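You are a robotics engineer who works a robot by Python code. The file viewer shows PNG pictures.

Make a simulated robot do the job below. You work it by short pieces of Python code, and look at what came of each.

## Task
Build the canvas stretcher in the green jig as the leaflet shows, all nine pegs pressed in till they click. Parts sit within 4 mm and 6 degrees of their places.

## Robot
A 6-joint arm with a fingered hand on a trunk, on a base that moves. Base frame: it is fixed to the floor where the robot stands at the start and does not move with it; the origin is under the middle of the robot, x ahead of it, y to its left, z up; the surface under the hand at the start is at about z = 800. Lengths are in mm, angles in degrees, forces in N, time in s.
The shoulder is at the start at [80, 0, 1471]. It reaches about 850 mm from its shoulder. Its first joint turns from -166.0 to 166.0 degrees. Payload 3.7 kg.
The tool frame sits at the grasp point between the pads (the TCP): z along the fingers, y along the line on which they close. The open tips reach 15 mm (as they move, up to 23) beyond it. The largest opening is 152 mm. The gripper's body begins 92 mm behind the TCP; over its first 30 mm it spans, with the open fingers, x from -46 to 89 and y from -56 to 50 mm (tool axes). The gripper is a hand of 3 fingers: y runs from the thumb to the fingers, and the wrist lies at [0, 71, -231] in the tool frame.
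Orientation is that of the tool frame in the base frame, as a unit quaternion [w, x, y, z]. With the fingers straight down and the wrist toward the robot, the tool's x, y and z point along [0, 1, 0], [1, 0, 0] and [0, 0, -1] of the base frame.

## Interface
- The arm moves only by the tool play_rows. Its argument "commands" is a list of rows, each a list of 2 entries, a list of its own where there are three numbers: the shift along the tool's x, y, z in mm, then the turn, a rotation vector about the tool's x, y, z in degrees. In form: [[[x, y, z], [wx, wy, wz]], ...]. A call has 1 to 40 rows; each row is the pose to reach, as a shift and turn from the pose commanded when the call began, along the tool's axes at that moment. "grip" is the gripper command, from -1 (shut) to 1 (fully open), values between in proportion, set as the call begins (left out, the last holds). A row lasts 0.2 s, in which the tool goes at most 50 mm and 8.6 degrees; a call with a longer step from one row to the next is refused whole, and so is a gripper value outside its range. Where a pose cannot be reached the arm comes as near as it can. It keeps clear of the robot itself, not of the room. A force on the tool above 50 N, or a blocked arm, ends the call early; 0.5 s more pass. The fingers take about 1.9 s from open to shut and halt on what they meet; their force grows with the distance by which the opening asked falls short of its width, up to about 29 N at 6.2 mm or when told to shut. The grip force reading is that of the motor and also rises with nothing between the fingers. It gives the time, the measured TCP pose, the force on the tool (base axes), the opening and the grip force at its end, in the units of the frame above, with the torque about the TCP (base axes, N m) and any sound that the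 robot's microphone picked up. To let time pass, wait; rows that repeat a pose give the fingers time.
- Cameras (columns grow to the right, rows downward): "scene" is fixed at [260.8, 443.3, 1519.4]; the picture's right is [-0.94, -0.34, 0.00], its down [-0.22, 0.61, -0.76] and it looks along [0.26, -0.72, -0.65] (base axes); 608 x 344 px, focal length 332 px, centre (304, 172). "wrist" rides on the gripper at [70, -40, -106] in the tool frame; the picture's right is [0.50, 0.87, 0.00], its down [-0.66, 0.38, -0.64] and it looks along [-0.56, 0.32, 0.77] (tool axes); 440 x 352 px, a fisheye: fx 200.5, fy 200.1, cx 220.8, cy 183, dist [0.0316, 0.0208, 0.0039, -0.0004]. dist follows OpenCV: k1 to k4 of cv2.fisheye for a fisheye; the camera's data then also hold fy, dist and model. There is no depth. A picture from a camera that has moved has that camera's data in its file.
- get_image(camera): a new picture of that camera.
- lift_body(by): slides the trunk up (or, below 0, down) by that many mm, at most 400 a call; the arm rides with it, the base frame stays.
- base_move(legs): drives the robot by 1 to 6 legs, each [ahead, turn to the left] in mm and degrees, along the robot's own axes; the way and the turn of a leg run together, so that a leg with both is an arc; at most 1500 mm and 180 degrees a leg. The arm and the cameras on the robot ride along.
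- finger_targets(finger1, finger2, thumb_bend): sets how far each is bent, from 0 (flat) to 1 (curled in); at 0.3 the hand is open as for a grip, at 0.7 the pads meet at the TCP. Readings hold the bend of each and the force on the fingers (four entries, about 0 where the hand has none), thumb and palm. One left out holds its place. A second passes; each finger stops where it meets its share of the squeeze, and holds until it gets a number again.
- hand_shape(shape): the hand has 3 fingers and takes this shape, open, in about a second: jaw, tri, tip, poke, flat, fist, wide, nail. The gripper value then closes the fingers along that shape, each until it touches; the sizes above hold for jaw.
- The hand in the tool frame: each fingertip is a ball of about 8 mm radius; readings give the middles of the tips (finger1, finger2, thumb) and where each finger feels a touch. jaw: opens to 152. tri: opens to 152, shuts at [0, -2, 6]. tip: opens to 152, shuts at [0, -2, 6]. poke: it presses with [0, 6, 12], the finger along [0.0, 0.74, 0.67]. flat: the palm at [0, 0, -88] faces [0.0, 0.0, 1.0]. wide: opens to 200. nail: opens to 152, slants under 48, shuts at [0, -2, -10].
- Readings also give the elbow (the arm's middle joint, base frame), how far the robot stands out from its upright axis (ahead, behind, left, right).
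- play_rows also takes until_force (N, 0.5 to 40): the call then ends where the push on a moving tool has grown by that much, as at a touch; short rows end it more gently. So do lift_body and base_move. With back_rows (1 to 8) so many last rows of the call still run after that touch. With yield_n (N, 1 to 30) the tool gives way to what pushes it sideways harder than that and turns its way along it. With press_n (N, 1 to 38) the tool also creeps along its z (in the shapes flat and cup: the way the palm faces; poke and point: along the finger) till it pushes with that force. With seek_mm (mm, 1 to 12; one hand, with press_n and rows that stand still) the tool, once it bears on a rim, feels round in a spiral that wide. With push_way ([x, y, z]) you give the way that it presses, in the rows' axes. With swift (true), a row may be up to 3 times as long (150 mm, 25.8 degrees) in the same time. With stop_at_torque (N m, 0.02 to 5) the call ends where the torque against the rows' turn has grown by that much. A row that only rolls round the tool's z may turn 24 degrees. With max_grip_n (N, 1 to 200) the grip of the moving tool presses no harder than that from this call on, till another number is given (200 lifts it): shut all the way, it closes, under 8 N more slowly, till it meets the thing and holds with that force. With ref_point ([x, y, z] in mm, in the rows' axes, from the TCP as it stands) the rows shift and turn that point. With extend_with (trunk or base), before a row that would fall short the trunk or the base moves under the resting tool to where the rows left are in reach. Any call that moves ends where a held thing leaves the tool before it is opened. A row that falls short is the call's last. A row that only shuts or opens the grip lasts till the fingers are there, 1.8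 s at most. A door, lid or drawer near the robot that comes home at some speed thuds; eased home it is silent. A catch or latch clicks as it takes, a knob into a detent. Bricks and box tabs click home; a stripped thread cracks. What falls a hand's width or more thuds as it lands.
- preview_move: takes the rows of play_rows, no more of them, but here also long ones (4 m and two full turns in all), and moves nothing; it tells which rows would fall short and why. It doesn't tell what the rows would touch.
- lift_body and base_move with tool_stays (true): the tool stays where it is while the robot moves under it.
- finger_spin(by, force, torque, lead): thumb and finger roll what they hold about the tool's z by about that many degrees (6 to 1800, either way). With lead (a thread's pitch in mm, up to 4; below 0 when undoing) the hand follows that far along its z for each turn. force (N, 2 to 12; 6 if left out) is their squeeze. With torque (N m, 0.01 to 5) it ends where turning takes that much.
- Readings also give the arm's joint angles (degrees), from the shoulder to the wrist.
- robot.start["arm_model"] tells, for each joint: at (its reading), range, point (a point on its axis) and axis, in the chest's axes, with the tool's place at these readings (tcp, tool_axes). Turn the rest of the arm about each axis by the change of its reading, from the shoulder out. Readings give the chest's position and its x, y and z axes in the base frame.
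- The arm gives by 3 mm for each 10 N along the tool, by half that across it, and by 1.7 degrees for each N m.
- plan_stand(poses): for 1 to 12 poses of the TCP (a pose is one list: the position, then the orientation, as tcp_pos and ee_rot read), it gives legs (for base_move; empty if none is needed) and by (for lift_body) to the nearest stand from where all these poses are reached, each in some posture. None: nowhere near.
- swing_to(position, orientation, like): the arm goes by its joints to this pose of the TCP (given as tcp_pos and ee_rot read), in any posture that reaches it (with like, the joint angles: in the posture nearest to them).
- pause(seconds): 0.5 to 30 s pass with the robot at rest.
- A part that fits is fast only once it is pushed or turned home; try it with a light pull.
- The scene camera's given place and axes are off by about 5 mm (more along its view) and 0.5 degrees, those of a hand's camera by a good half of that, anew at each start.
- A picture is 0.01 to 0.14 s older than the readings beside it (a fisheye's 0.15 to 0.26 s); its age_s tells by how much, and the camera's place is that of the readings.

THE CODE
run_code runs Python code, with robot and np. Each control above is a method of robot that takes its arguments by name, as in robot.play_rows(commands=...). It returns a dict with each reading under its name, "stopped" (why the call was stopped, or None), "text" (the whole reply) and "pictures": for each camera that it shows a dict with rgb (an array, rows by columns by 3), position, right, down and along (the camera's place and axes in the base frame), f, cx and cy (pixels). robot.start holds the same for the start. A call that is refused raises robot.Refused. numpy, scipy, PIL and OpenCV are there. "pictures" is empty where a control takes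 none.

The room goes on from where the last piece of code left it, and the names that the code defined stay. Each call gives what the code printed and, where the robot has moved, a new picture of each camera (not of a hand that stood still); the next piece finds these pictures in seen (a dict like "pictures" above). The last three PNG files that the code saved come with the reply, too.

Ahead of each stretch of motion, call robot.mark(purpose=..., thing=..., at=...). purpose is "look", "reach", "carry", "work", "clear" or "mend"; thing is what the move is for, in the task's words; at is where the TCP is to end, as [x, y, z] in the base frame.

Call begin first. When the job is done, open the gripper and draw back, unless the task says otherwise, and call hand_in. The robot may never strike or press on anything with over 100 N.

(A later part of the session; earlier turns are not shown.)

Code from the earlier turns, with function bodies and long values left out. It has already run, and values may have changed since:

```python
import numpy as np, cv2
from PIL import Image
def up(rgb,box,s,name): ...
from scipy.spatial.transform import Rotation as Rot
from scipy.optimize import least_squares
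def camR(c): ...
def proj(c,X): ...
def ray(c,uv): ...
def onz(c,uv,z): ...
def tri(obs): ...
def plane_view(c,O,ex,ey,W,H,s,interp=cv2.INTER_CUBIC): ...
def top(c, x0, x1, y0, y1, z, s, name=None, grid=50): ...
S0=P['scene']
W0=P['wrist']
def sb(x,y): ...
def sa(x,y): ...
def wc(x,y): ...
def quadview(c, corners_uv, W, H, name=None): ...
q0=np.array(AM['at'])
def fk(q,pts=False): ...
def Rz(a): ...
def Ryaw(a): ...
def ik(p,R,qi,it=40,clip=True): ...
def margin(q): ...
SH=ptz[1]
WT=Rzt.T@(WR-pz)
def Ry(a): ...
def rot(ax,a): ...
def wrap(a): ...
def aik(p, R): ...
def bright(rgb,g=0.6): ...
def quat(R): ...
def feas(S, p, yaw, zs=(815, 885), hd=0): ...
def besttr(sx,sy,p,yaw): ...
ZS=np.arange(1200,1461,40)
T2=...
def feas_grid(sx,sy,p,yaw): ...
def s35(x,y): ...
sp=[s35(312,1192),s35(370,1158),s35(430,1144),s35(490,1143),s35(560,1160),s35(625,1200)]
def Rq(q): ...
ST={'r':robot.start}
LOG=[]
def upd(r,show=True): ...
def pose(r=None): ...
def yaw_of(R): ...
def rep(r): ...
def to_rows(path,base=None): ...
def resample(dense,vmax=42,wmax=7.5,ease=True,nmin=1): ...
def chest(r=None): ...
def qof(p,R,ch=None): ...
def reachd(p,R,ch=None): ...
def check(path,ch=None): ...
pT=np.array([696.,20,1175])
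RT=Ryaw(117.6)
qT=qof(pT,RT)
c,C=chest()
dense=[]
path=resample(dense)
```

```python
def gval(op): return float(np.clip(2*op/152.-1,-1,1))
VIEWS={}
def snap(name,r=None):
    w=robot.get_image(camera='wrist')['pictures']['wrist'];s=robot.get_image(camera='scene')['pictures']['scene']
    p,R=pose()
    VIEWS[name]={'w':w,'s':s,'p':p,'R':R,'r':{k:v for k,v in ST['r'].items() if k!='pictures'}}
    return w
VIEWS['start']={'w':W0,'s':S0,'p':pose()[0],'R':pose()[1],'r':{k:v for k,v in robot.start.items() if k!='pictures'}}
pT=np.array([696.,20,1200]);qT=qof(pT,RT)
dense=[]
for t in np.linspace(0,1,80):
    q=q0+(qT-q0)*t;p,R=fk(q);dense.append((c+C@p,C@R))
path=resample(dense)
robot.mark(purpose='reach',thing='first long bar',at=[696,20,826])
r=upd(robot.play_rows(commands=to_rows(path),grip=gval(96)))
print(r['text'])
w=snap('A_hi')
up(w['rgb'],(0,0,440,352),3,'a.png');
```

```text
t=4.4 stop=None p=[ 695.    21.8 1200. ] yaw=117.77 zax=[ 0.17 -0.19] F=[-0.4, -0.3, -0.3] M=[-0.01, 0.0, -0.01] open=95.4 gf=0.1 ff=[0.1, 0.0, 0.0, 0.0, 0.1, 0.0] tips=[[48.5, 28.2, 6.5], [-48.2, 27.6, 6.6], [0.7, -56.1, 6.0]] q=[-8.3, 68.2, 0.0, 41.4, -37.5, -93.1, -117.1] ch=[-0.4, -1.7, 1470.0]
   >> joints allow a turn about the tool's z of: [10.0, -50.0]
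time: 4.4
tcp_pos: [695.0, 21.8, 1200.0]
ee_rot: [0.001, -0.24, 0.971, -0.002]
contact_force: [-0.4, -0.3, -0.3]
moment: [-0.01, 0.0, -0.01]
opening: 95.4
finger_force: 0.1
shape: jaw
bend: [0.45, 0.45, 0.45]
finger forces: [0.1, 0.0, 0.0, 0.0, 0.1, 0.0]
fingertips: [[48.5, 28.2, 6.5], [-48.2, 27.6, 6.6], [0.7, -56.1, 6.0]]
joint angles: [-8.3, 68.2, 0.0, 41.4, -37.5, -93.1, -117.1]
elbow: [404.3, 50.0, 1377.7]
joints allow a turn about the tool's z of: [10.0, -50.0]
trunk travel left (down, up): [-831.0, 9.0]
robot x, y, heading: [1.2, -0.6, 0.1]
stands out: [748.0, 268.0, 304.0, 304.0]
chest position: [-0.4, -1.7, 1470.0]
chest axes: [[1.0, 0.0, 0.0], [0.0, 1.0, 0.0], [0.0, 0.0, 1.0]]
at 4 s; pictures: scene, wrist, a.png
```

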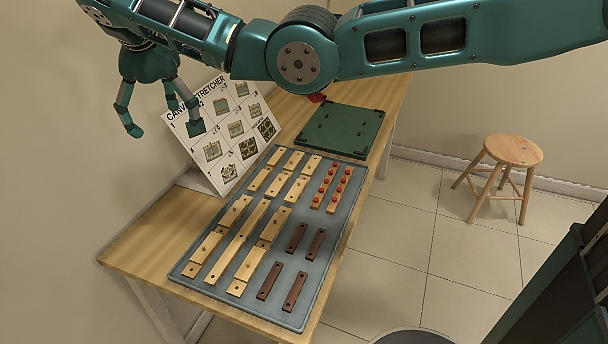

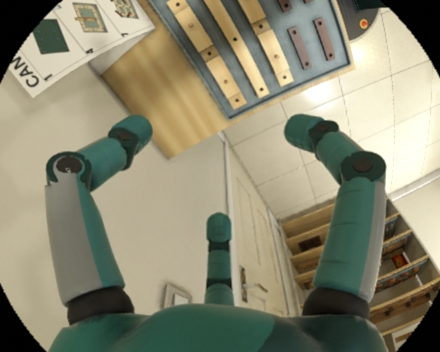

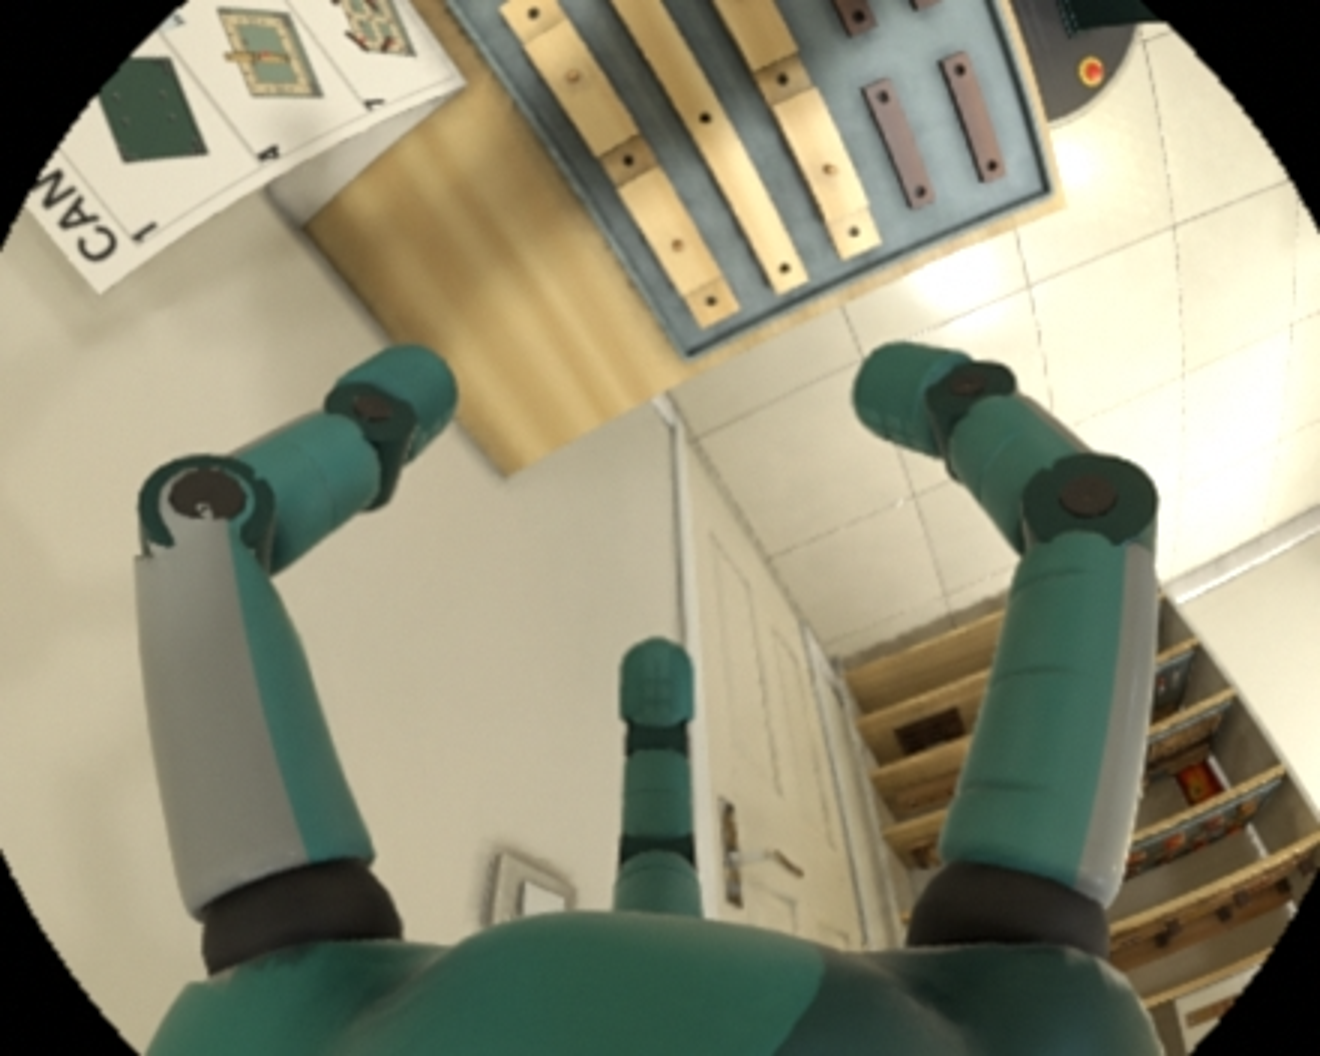

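```python
r=upd(robot.lift_body(by=-305))
w=snap('A_lo')
up(w['rgb'],(0,0,440,352),3,'a.png');
top(w,520,760,-120,170,815,4,'b.png');
```

```text
t=9.2 stop=None p=[694.5  22.5 895.9] yaw=117.77 zax=[ 0.25 -0.06] F=[-0.3, 0.6, 0.1] M=[0.01, -0.02, -0.03] open=95.4 gf=0.1 ff=[0.0, 0.0, 0.1, 0.0, 0.1, 0.0] tips=[[48.5, 28.2, 6.5], [-48.2, 27.6, 6.6], [0.7, -56.1, 6.0]] q=[-8.2, 68.3, 0.0, 40.9, -37.4, -92.8, -116.8] ch=[-1.0, -0.4, 1167.2]
at 9 s; pictures: scene, wrist, a.png, b.png
```

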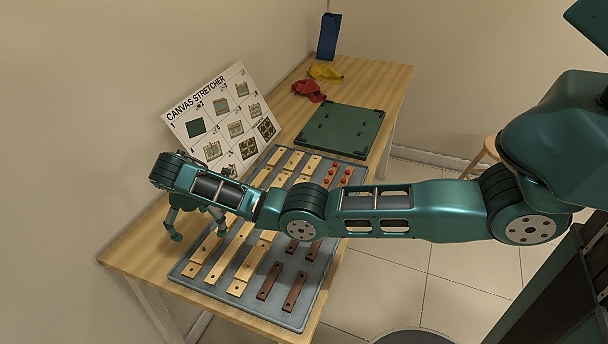

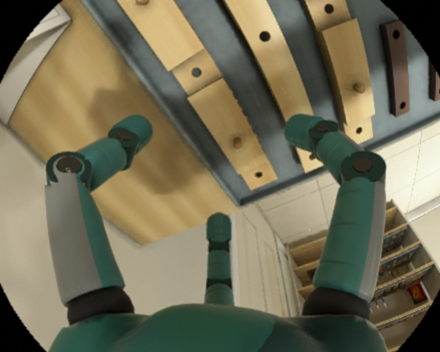

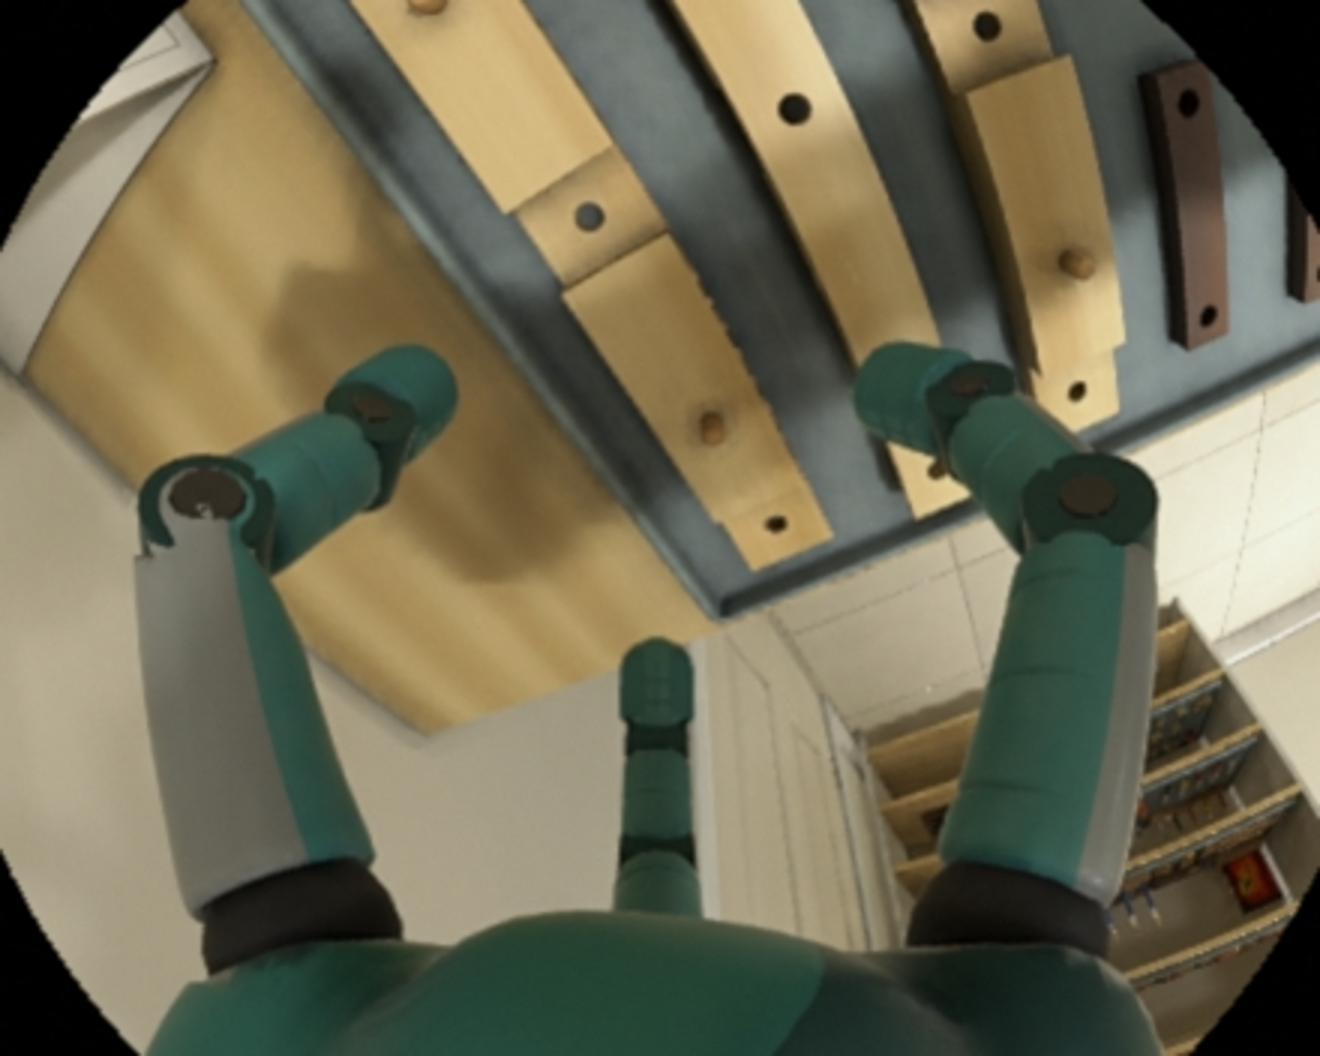

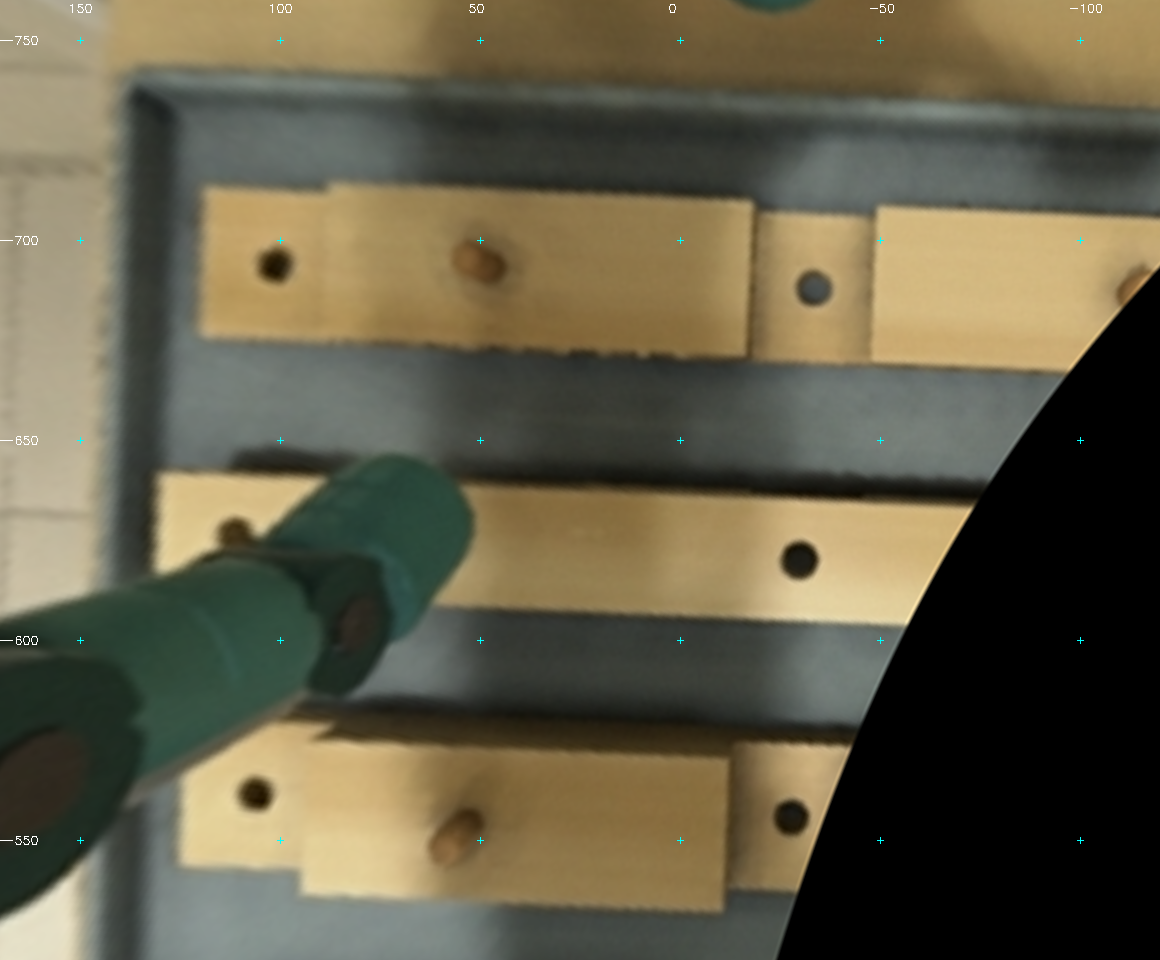

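```python
for k,v in VIEWS.items():
    w=v['w'];print(k,np.round(v['R'].T@(w['position']-v['p']),2),np.round(v['R'].T@camR(w).T,4).T.ravel())
def ortho(c,X,half=16,s=8):
    return plane_view(c,[X[0]+half,X[1]+half,X[2]],[0,-1,0],[-1,0,0],2*half,2*half,s)
def hole(c,X,rad=4.6,half=14,s=6,search=7,dark=True,ch=0):
    # find a dark disc near X on plane z; returns world point on that plane, pixel, score
    im=ortho(c,X,half,s).astype(np.float32)[...,ch]
    n=int((rad+3)*s)*2+1;yy,xx=np.mgrid[:n,:n]-(n-1)/2;rr=np.hypot(xx,yy)/s
    t=np.clip((rr-rad)/1.5+.5,0,1).astype(np.float32)
    if not dark:t=1-t
    m=cv2.matchTemplate(im,t,cv2.TM_CCOEFF_NORMED)
    c0=(m.shape[0]-1)/2;Y,Xx=np.mgrid[:m.shape[0],:m.shape[1]]
    m2=np.where(np.hypot(Y-c0,Xx-c0)<search*s,m,-1)
    i,j=np.unravel_index(m2.argmax(),m.shape)
    def sub(a,b,c_): 
        d=a-2*b+c_;return 0 if d>=0 else .5*(a-c_)/d
    di=sub(m[i-1,j],m[i,j],m[i+1,j]) if 0<i<m.shape[0]-1 else 0;dj=sub(m[i,j-1],m[i,j],m[i,j+1]) if 0<j<m.shape[1]-1 else 0
    Pw=np.array([X[0]-(i+di-c0)/s,X[1]-(j+dj-c0)/s,X[2]])
    return Pw,proj(c,Pw),float(m[i,j])
G={'A0':(692,99,811),'A1':(687,-32,811),'A2':(681,-164,811),'L0':(627,105,820),'L1':(620,-29,820),'L2':(616,-160,820),'B0':(561,104,811),'B1':(555,-27,811),'B2':(549,-158,811),
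'S10':(547,-212,820),'S11':(542,-316,811),'S12':(538,-420,820),'S20':(613,-215,820),'S21':(608,-318,811),'S22':(604,-423,820),'C0':(680,-218,820),'C1':(674,-321,811),'C2':(670,-426,820),
'b10':(492,100,812),'b11':(490,20,812),'b20':(427,104,812),'b21':(424,24,812),'b30':(480,-42,812),'b31':(477,-122,812),'b40':(424,-41,812),'b41':(421,-121,812)}
def visible(c,X):
    u=proj(c,X);H,W=c['rgb'].shape[:2]
    if not(6<u[0]<W-6 and 5<u[1]<H-6): return False
    if c.get('model')=='fisheye' and np.hypot(u[0]-c['cx'],u[1]-c['cy'])>228: return False
    return (np.asarray(X)-c['position'])@c['along']>0
OBS=[]
tiles=[]
for vn,cam in [('start','s'),('start','w'),('A_hi','w'),('A_lo','w')]:
    c=VIEWS[vn][cam];row=[]
    for n,X in G.items():
        X=np.array(X,float)
        if cam=='s':X=X+[-8,0,0]
        t=np.zeros((56,56,3),np.uint8)
        if visible(c,X):
            Pw,uv,sc=hole(c,X,half=17,search=9)
            t=ortho(c,Pw,14,2).copy();cv2.circle(t,(28,28),9,(0,255,0) if sc>.75 else (255,0,0),1)
            if sc>.75: OBS.append((vn,cam,n,uv))
        row.append(t)
    tiles.append(np.hstack(row))
Image.fromarray(np.vstack(tiles)).save('a.png');print(len(OBS))
```

```text
start [  72.35  -39.25 -107.76] [ 4.997e-01  8.662e-01 -3.000e-04 -6.635e-01  3.826e-01 -6.428e-01
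 -5.568e-01  3.214e-01  7.659e-01]
A_hi [  67.92  -40.6  -107.39] [ 0.499   0.8666 -0.0016 -0.664   0.3812 -0.6434 -0.5569  0.322   0.7655]
A_lo [  67.55  -41.29 -107.71] [ 0.4978  0.8673 -0.002  -0.6644  0.3799 -0.6435 -0.5574  0.3217  0.7654]
56
at 9 s; pictures: a.png
```

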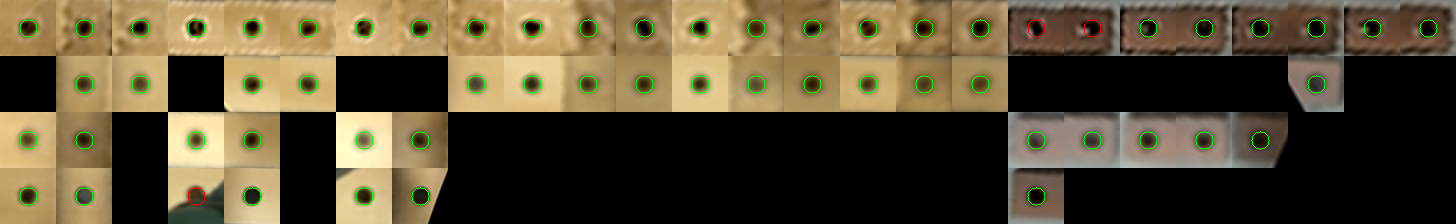

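```python
def corr(c,d):
    # d: translation (cam axes), rotvec deg (cam axes)
    R=camR(c).T;c2=dict(c)
    c2['position']=c['position']+R@d[:3]
    R2=R@cv2.Rodrigues(np.radians(np.asarray(d[3:6],float)))[0]
    c2['right'],c2['down'],c2['along']=R2.T
    return c2
def BA(OBS,G,zgroups=None,sp=.3,sr=.05,verbose=True,extra=None):
    names=sorted({o[2] for o in OBS});vs=sorted({o[0] for o in OBS if o[1]=='w'})
    x0=np.r_[np.zeros(12+6*len(vs)),np.array([G[n] for n in names],float).ravel()]
    grp={}
    for o in OBS: grp.setdefault((o[0],o[1]),[]).append(o)
    def un(x): return x[:6],x[6:12],dict(zip(vs,x[12:12+6*len(vs)].reshape(-1,6))),dict(zip(names,x[12+6*len(vs):].reshape(-1,3)))
    def res(x,det=False):
        dw,ds,dv,X=un(x);r=[];dd={}
        for (vn,cam),os_ in grp.items():
            c=corr(VIEWS[vn][cam],dw+dv[vn] if cam=='w' else ds)
            e=proj(c,np.array([X[o[2]] for o in os_]))-np.array([o[3] for o in os_])
            dd[(vn,cam)]=e;r.append(e.ravel()/(.2 if cam=='w' else .35))
        if det: return dd
        r+= [dw[:3]/2.5,dw[3:]/.3,ds[:3]/5,ds[3:]/.5]
        for v in vs: r+=[dv[v][:3]/sp,dv[v][3:]/sr]
        for g in (zgroups or []):
            z=np.array([X[n][2] for n in g if n in X])
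            if len(z): r.append((z-z.mean())/.1)
        for n in names: r.append((X[n]-G[n])/30)
        if extra: r+=extra(dw,X)
        return np.concatenate(r)
    s=least_squares(res,x0,loss='soft_l1',f_scale=2)
    dw,ds,dv,X=un(s.x)
    cov=np.linalg.inv(s.jac.T@s.jac);sd=np.sqrt(np.diag(cov))
    if verbose:
        print('dw',np.round(dw,2),'sd',np.round(sd[:6],2),'ds',np.round(ds,2))
        for k,e in res(s.x,True).items(): print(k,len(e),'rms %.2f'%np.sqrt((e**2).mean()),np.round(dv[k[0]],2) if k[1]=='w' else '')
    return dw,ds,dv,X
ZG=[['A0','A1','A2','B0','B1','B2','S11','S21','C1'],['L0','L1','L2','S10','S12','S20','S22','C0','C2'],[k for k in G if k[0]=='b']]
DW,DS,DV,X=BA(OBS,G,ZG)
for n in G: print(n,np.round(X[n],1))
```

```text
dw [-1.69 -0.26  4.83  0.01  0.85  0.3 ] sd [0.9  1.74 2.16 0.11 0.23 0.23] ds [-4.14 -5.21 -6.37  0.04 -0.31  0.27]
('start', 's') 24 rms 0.10 
('start', 'w') 15 rms 0.05 [-0.03 -0.04  0.08 -0.01 -0.01 -0.02]
('A_hi', 'w') 11 rms 0.09 [ 0.3  -0.05 -0.05  0.02  0.07  0.04]
('A_lo', 'w') 6 rms 0.06 [-0.28  0.09  0.03 -0.01 -0.03 -0.01]
A0 [692.9 100.3 816.8]
A1 [687.8 -30.7 816.8]
A2 [ 683.  -162.4  816.8]
L0 [628.1 103.5 825.5]
L1 [623.5 -28.4 825.5]
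L2 [ 617.8 -160.3  825.5]
B0 [563.3 105.7 816.8]
B1 [558.8 -25.5 816.8]
B2 [ 553.3 -158.   816.8]
S10 [ 550.9 -211.8  825.5]
S11 [ 546.5 -313.2  816.8]
S12 [ 543.3 -414.9  825.5]
S20 [ 615.9 -214.3  825.5]
S21 [ 612.  -316.   816.8]
S22 [ 608.2 -417.9  825.5]
C0 [ 681.2 -216.7  825.5]
C1 [ 677.2 -318.7  816.8]
C2 [ 672.8 -420.3  825.5]
b10 [499.4  99.4 818.7]
b11 [496.3  19.4 818.7]
b20 [433.1 105.1 818.7]
b21 [430.   24.8 818.7]
b30 [485.9 -42.7 818.7]
b31 [ 482.5 -123.6  818.7]
b40 [430.3 -40.8 818.7]
b41 [ 426.7 -120.2  818.7]
at 9 s; pictures: none, as the robot has not moved
```

```python
def CW(v): return corr(VIEWS[v]['w'],DW+DV.get(v,0))
def CS(v): return corr(VIEWS[v]['s'],DS)
CAMT=np.array([69.7,-40.2,-106.3])
def campose(w):
    Rc=camR(w).T
    Rn=np.array([[0.5,0.8660,0],[-0.6634,0.3830,-0.6428],[-0.5567,0.3214,0.7660]]).T
    R=Rc@Rn.T;u,_,vt=np.linalg.svd(R);R=u@vt
    return w['position']-R@CAMT,R
for k in VIEWS: p,R=campose(VIEWS[k]['w']);print(k,np.round(p,1),round(yaw_of(R),2),np.round(np.degrees(R[:2,2]),2))
a=top(CW('A_lo'),640,770,-60,150,825.5,6,grid=10);b=top(CW('A_hi'),640,770,-60,150,825.5,6,grid=10)
Image.fromarray(a).save('a.png');Image.fromarray(b).save('b.png')
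up(bright(VIEWS['A_lo']['w']['rgb']),(180,130,300,240),9,'c.png');
```

```text
start [ 545.6 -248.7 1113.9] -0.02 [ 0.1  -0.08]
A_hi [ 696.7   22.4 1201.2] 117.7 [ 0.11 -0.11]
A_lo [697.   22.6 897.4] 117.62 [0.18 0.05]
at 9 s; pictures: a.png, b.png, c.png
```

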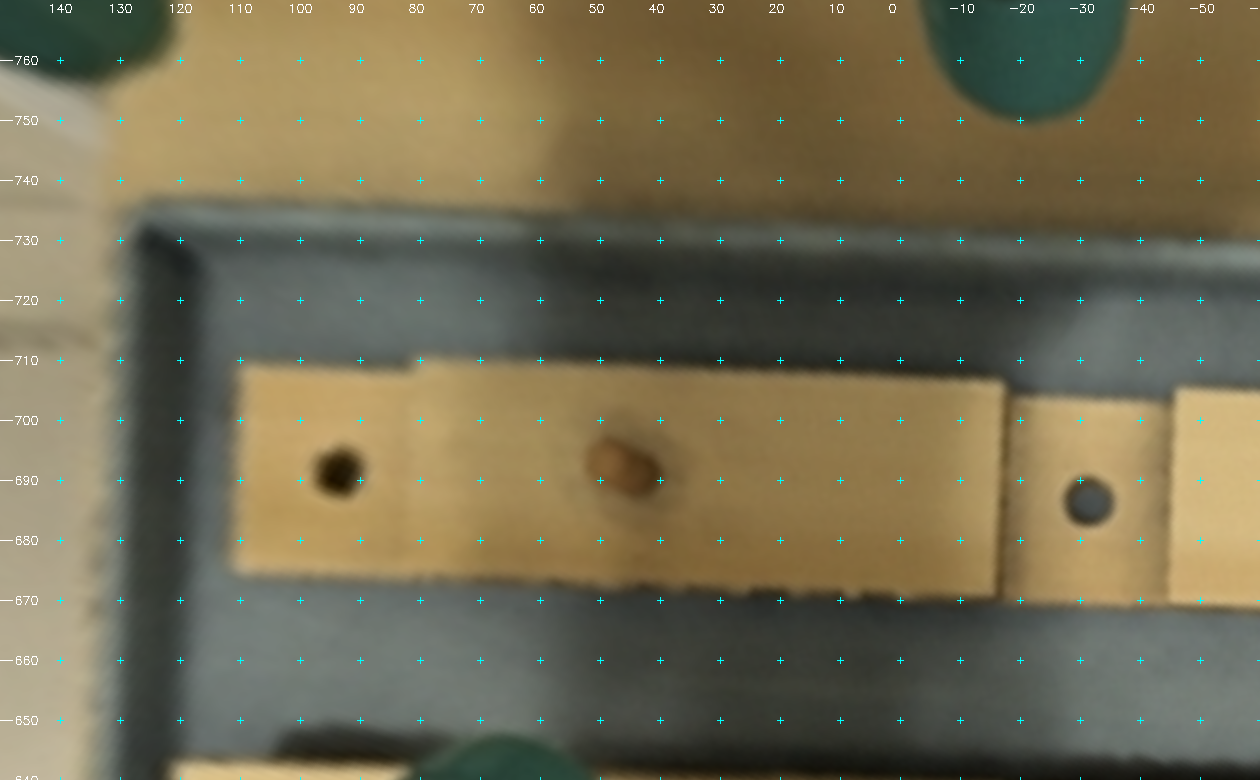

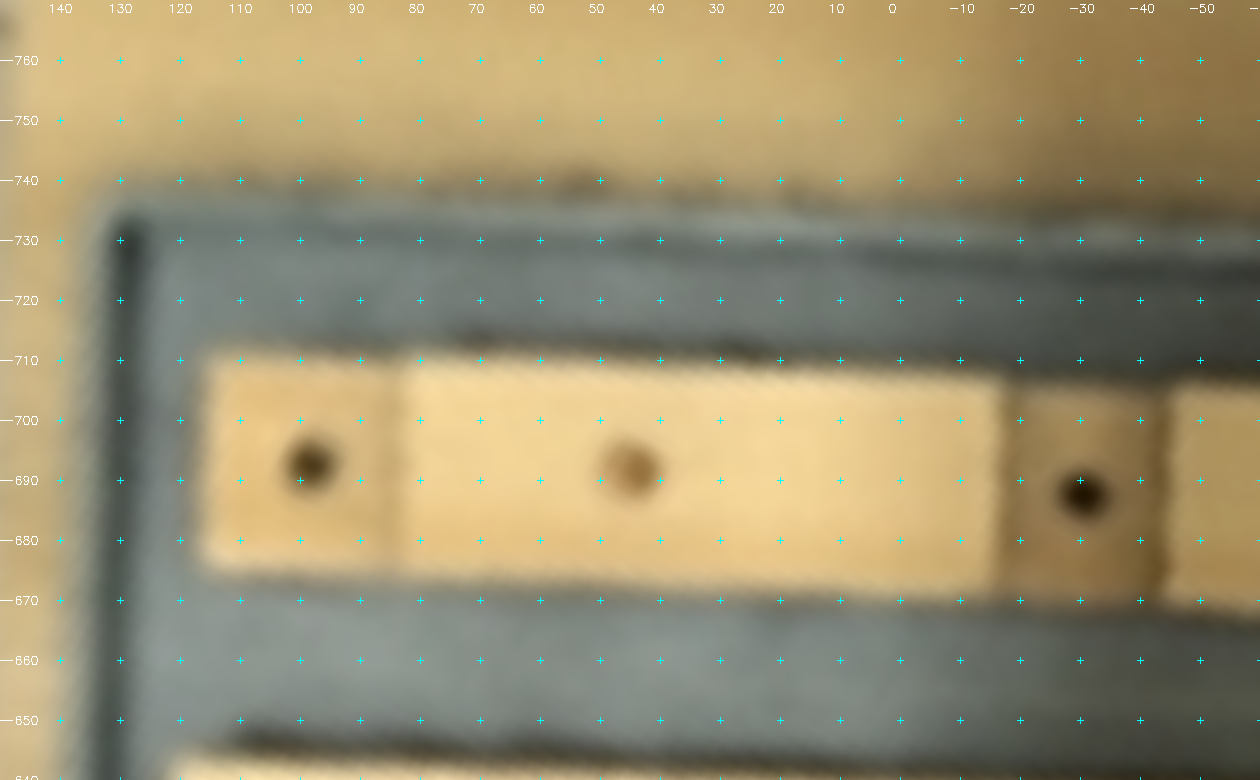

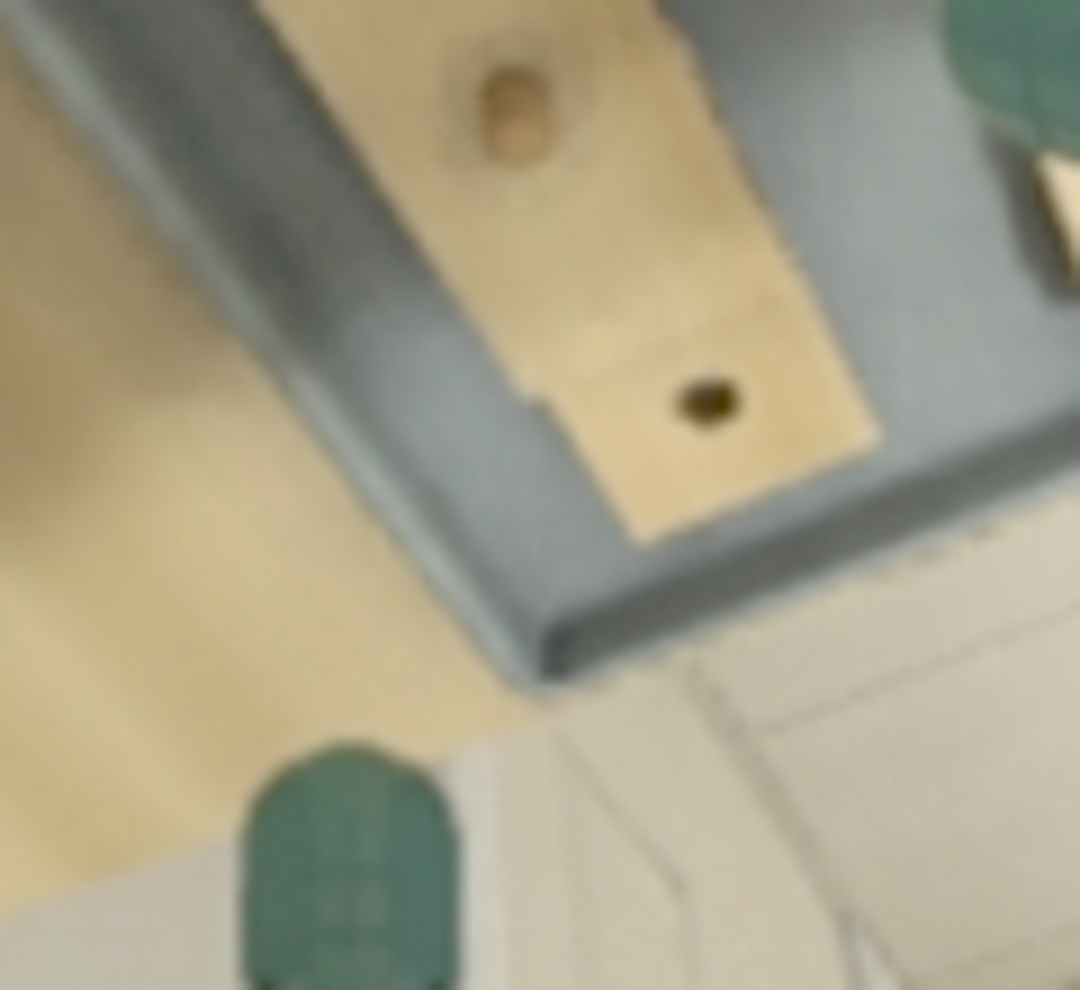

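```python
Rn=np.array([[0.5,0.8660,0],[-0.6634,0.3830,-0.6428],[-0.5567,0.3214,0.7660]])
def toolcam(w,d=None):
    c=dict(w);c['position']=CAMT.copy();c['right'],c['down'],c['along']=Rn
    return corr(c,DW if d is None else d)
def sphere_outline(c,X,r):
    d=X-c['position'];L=np.linalg.norm(d);d=d/L;e1=np.cross(d,[0.3,0.5,0.8]);e1/=np.linalg.norm(e1);e2=np.cross(d,e1)
    a=np.linspace(0,2*np.pi,60)[:,None]
    return proj(c,X+r*(np.cos(a)*e1+np.sin(a)*e2)/np.sqrt(1-(r/L)**2))
def crop(rgb,uv,h=30,s=8,curves=()):
    x0=int(round(uv[0]))-h;y0=int(round(uv[1]))-h
    im=np.array(Image.fromarray(rgb).crop((x0,y0,x0+2*h,y0+2*h)).resize((2*h*s,2*h*s),Image.BICUBIC))
    for cv_,col in curves:
        cv2.polylines(im,[np.int32(np.round(((cv_-[x0,y0])+.5)*s*16-8))],False,col,1,cv2.LINE_AA,4)
    return im
rows=[]
for v in ('start','A_hi'):
    w=VIEWS[v]['w'];row=[]
    for t in VIEWS[v]['r']['fingertips']:
        t=np.array(t);c1=toolcam(w);c0=toolcam(w,np.zeros(6))
        row.append(crop(bright(w['rgb']),proj(c1,t),30,8,[(sphere_outline(c1,t,8),(255,0,0)),(sphere_outline(c0,t,8),(255,255,0))]))
    rows.append(np.hstack(row))
Image.fromarray(np.vstack(rows)).save('a.png')
print(toolcam(W0)['position'])
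```

```text
[  66.3368382   -40.21359515 -102.43170882]
at 9 s; pictures: a.png
```

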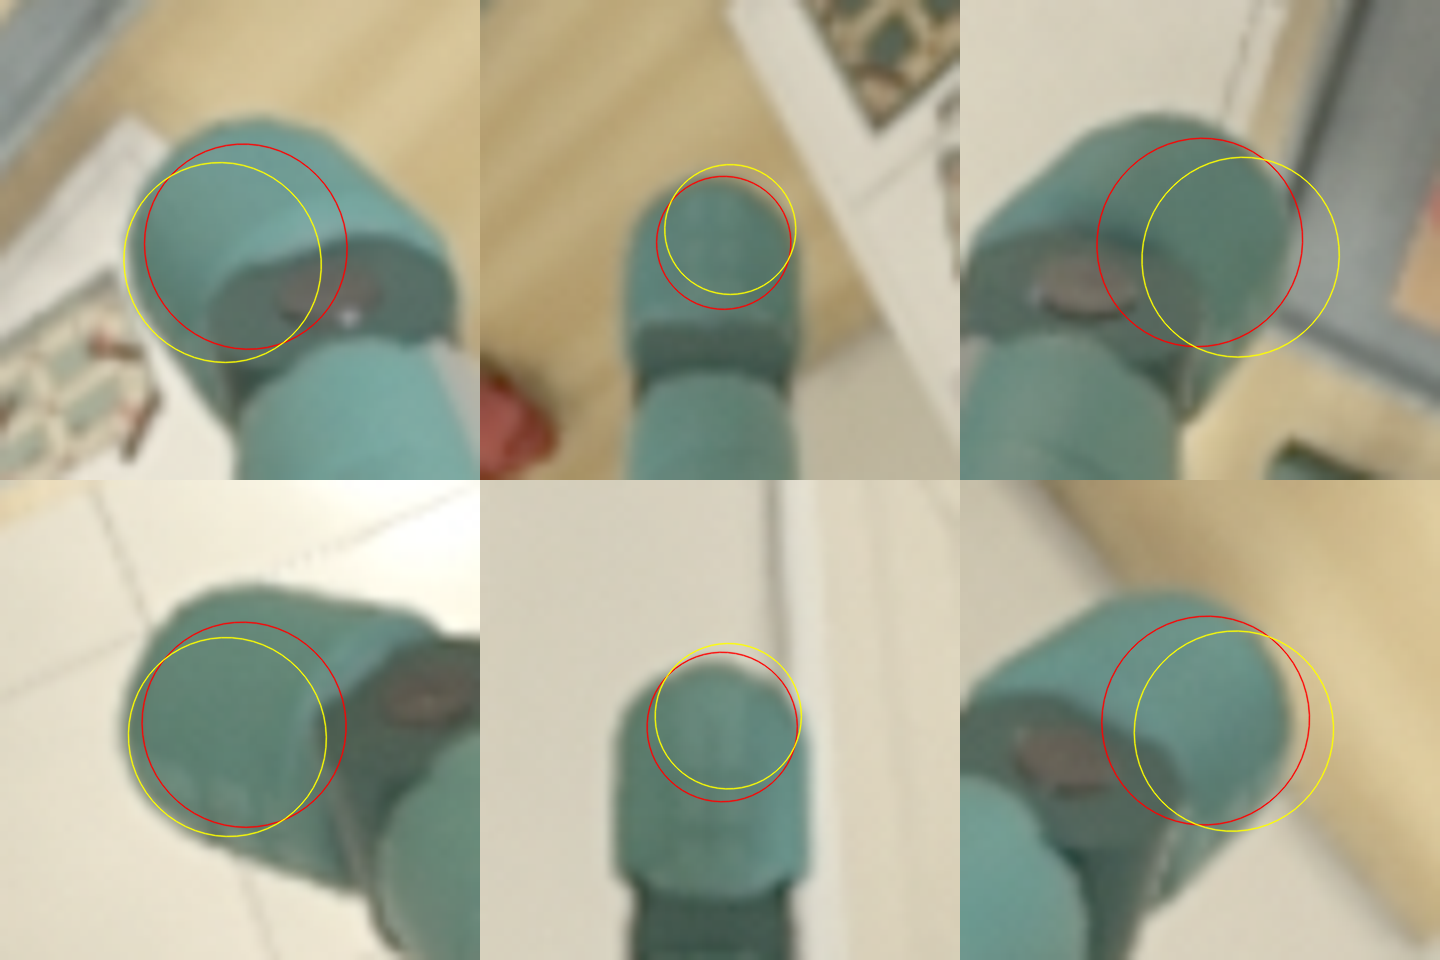

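```python
def ex(dw,X): return [np.array([(dw[0]+150*np.radians(dw[4])-1.7)/.25,(dw[2]-4.8)/1.2])]
DW,DS,DV,X=BA(OBS,G,ZG,extra=ex)
for n in ('A0','A1','A2','L1','B1'): print(n,np.round(X[n],1))
def tpose(v=None):
    # best estimate of the TCP pose: from the hand camera's data
    w=VIEWS[v]['w'] if v else robot.get_image(camera='wrist')['pictures']['wrist']
    return campose(w)
def line(p0,R0,p1,R1,n=40):
    rv=Rot.from_matrix(R0.T@R1).as_rotvec()
    return [(p0+(p1-p0)*t,R0@Rot.from_rotvec(rv*t).as_matrix()) for t in np.linspace(0,1,n)]
def goto(p,R,vmax=42,wmax=7.5,hold=0,ease=True,show=True,**kw):
    b=tpose();path=resample(line(*b,np.array(p,float),R),vmax,wmax,ease);path+= [path[-1]]*hold
    r=upd(robot.play_rows(commands=to_rows(path,b),**kw),show);now();return r
def now():
    p,R=tpose();print('   cam-derived',np.round(p,1),round(yaw_of(R),2),np.round(np.degrees(R[:2,2]),2));return p,R
u=X['A0']-X['A2'];u/=np.linalg.norm(u);nrm=np.array([u[1],-u[0],0]);angA=np.degrees(np.arctan2(nrm[1],nrm[0]))
cA=(X['A0']+X['A1']+X['A2'])/3
gp=cA+49*u+9.5*nrm;print(angA,gp)
RA=Ryaw(angA+120)
r=goto([gp[0],gp[1],848],RA,vmax=20,grip=gval(65.5),hold=1)
w=snap('A_pre');up(w['rgb'],(0,0,440,352),3,'a.png')
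c=CW('A_pre');im=top(c,640,760,-60,110,X['L1'][2],7,grid=10)
p,R=tpose('A_pre')
for t in r['fingertips']:
    T=p+R@np.array(t);print(np.round(T,1));cv2.circle(im,(int((110-T[1])*7),int((760-T[0])*7)),56,(255,0,0),1)
Image.fromarray(im).save('b.png')
```

```text
dw [-0.89  0.05  4.86  0.01  0.96  0.09] sd [0.54 1.26 1.05 0.11 0.2  0.11] ds [-2.53 -5.4  -5.78  0.05 -0.45  0.09]
('start', 's') 24 rms 0.09 
('start', 'w') 15 rms 0.05 [-0.08 -0.07  0.06 -0.   -0.02 -0.02]
('A_hi', 'w') 11 rms 0.09 [ 0.33 -0.05 -0.03  0.02  0.07  0.04]
('A_lo', 'w') 6 rms 0.06 [-0.38  0.12  0.02 -0.02 -0.03 -0.01]
A0 [692.  100.9 817. ]
A1 [687.5 -30.1 817. ]
A2 [ 683.2 -161.6  817. ]
L1 [623.1 -28.  825.8]
B1 [558.5 -25.4 817. ]
-1.8986990055794692 [698.66899909  18.38995199 817.03708199]
t=10.7 stop=None p=[696.8  16.  846.3] yaw=118.24 zax=[0. 0.] F=[0.1, -0.4, 0.0] M=[0.02, 0.02, 0.02] open=65.7 gf=0.0 ff=[0.1, 0.0, 0.0, 0.0, 0.0, 0.0] tips=[[34.9, 20.3, 5.9], [-34.8, 19.9, 6.0], [-0.8, -41.2, 5.7]] q=[-7.7, 66.1, 0.0, 34.8, -37.2, -85.8, -112.8] ch=[-0.7, -0.4, 1167.2]
   >> joints allow a turn about the tool's z of: [0.0, -50.0]
   cam-derived [697.8  16.9 847.3] 118.28 [-0.14  0.06]
[657.4  18.3 841.5]
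[719.   51.  841.3]
[718.  -19.  841.5]
at 11 s; pictures: scene, wrist, a.png, b.png
```

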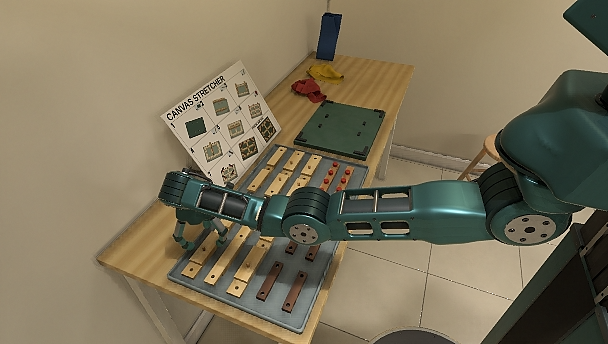

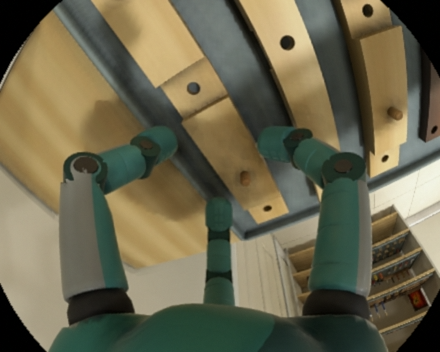

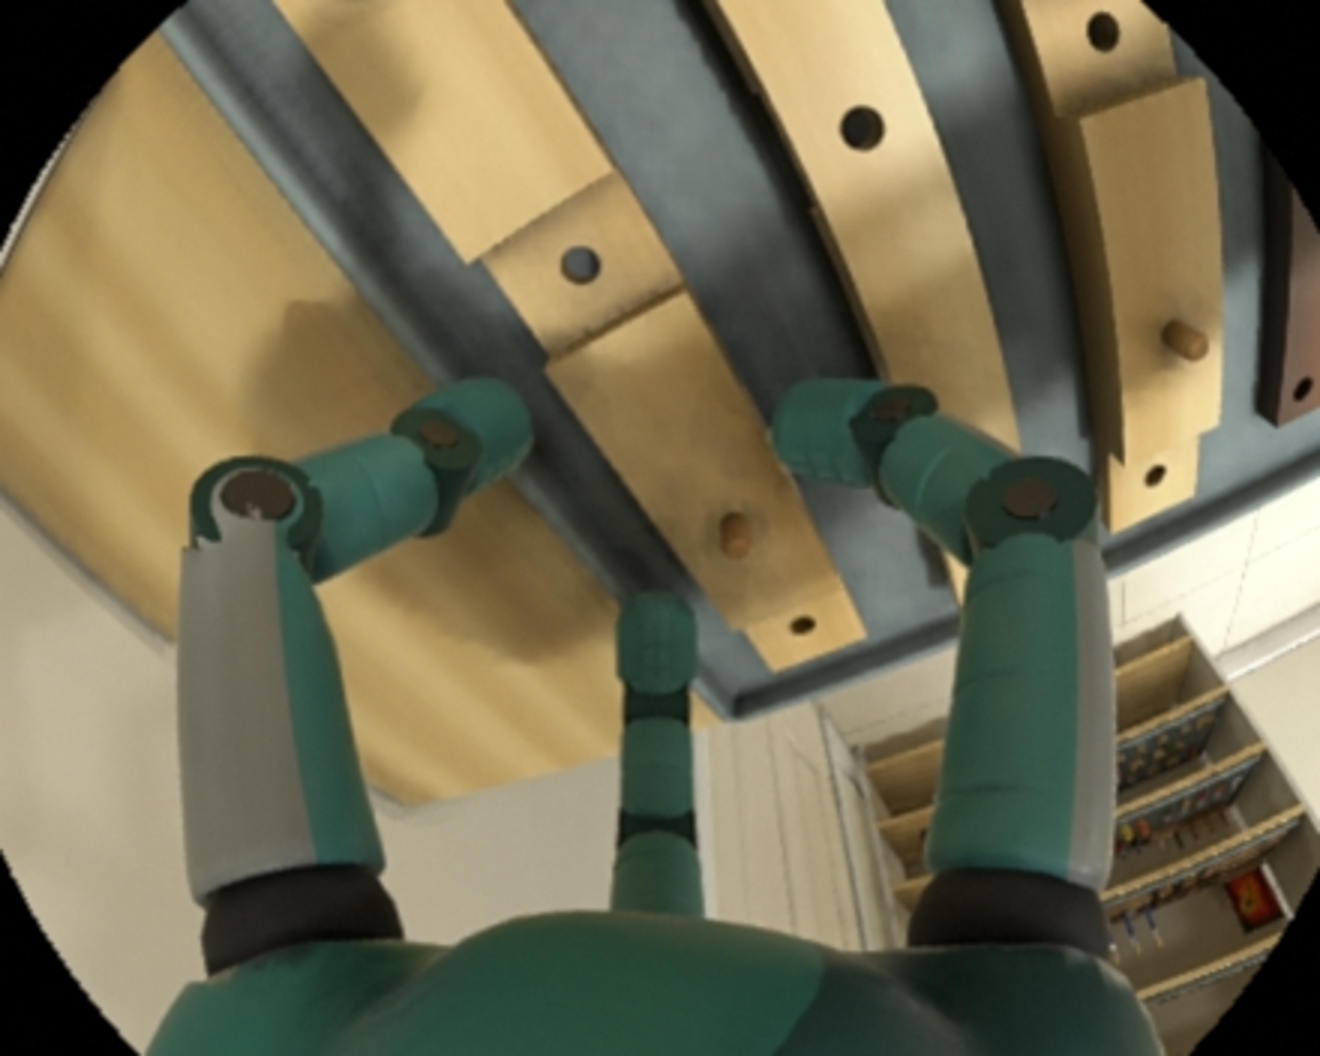

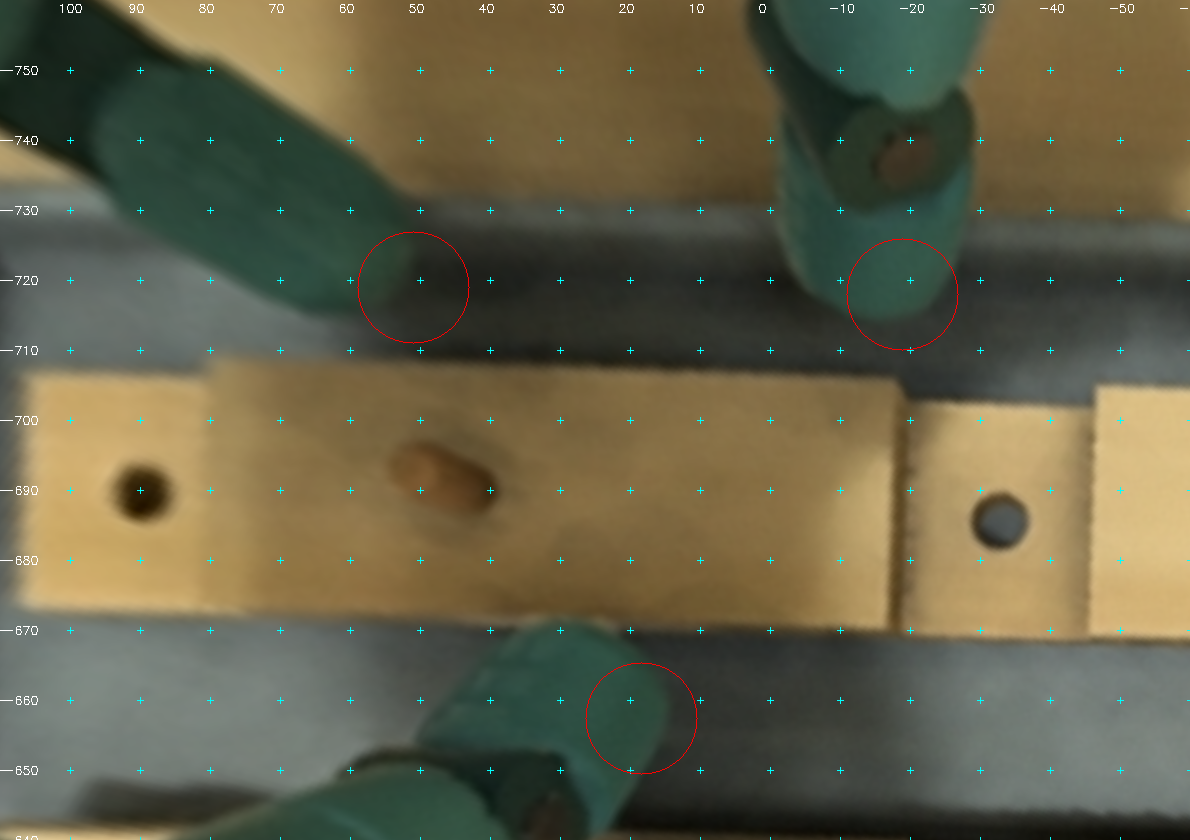

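```python
def addobs(vn,names,thr=.8,search=4,rad=4.4,show=None,cam='w'):
    c=CW(vn) if cam=='w' else CS(vn);row=[]
    global OBS
    OBS=[o for o in OBS if not(o[0]==vn and o[1]==cam and o[2] in names)]
    for n in names:
        Xn=X.get(n,G.get(n))
        if visible(c,Xn):
            Pw,uv,sc=hole(c,Xn,rad=rad,search=search)
            t=ortho(c,Pw,12,4).copy();cv2.circle(t,(48,48),int(rad*4),(0,255,0) if sc>thr else (255,0,0),1);cv2.putText(t,n,(2,10),0,.4,(255,255,255));row.append(t)
            print(n,np.round(Pw-Xn,2)[:2],round(sc,2),end=' | ')
            if sc>thr: OBS.append((vn,cam,n,uv))
    print()
    if show and row: Image.fromarray(np.hstack(row)).save(show)
addobs('A_pre',['A0','A1','L1','B0','B1','b10','b11'],show='a.png')
DW,DS,DV,X=BA(OBS,G,ZG,sp=.8,sr=.12,extra=ex)
def truepose(v):
    return campose(corr(VIEWS[v]['w'],DV[v]))
for v in VIEWS: p,R=truepose(v);print(v,np.round(p,1),round(yaw_of(R),2),np.round(np.degrees(R[:2,2]),2))
for n in ('A0','A1','A2','L1','B1'): print(n,np.round(X[n],1))
```

```text
A0 [-0.29 -1.67] 0.97 | A1 [-0.16 -1.48] 0.98 | L1 [ 0.01 -1.6 ] 0.99 | B0 [-0.77 -1.16] 0.97 | B1 [-0.03 -1.57] 0.86 | b10 [-1.37 -1.08] 0.96 | 
dw [ 0.64 -0.76  4.61  0.04  0.41  0.16] sd [0.59 1.49 1.06 0.15 0.21 0.16] ds [-4.16 -4.35 -5.66  0.05 -0.23  0.33]
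('start', 's') 24 rms 0.08 
('start', 'w') 15 rms 0.02 [-0.07 -0.11  0.33 -0.03 -0.02 -0.05]
('A_hi', 'w') 11 rms 0.09 [ 1.01 -0.16 -0.11  0.04  0.19  0.08]
('A_lo', 'w') 6 rms 0.05 [-1.   -0.24 -0.37  0.    0.02 -0.01]
('A_pre', 'w') 6 rms 0.05 [ 0.14  0.44  0.43 -0.01 -0.11  0.02]
start [ 545.5 -248.9 1113.6] 0.01 [ 0.07 -0.13]
A_hi [ 695.3   22.9 1201.1] 117.77 [-0.08 -0.05]
A_lo [697.5  21.8 897.5] 117.65 [0.18 0.06]
A_pre [698.2  17.4 847.2] 118.2 [-0.07  0.04]
A0 [692.4  99.8 815.7]
A1 [687.1 -31.5 815.7]
A2 [ 681.8 -162.9  815.7]
L1 [622.5 -29.1 824.6]
B1 [557.8 -26.  815.7]
at 11 s; pictures: a.png
```

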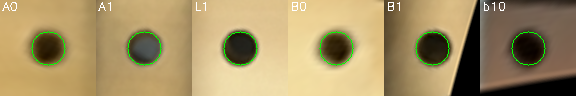

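```python
def rel(dp,dyaw=0,vmax=42,wmax=7.5,hold=0,ease=True,show=True,dR=None,**kw):
    # shift in base axes, turn about vertical, from the commanded pose
    p,R=pose();R1=Rz(dyaw)@R if dR is None else dR@R
    path=resample(line(p,R,p+np.array(dp,float),R1),vmax,wmax,ease);path+=[path[-1]]*hold
    r=upd(robot.play_rows(commands=to_rows(path,(p,R)),**kw),show);now();return r
r=rel([0.6,0.3,-23.2],-0.45,vmax=5,ease=False,until_force=4)
w=snap('A_dn');up(w['rgb'],(0,0,440,352),3,'a.png');
```

```text
t=12.2 stop=None p=[698.3  18.  822.2] yaw=117.77 zax=[-0.31 -0.19] F=[-0.1, 0.0, 0.7] M=[0.04, 0.01, 0.03] open=66.1 gf=0.1 ff=[0.1, 0.1, 0.0, 0.0, 0.0, 0.0] tips=[[34.9, 20.3, 5.9], [-34.8, 19.9, 6.0], [-0.8, -41.2, 5.7]] q=[-7.8, 66.8, 0.0, 28.3, -37.7, -81.5, -108.7] ch=[-0.7, -0.4, 1167.2]
   >> joints allow a turn about the tool's z of: [0.0, -50.0]
   cam-derived [698.4  18.8 823.3] 117.71 [-0.12 -0.03]
at 12 s; pictures: scene, wrist, a.png
```

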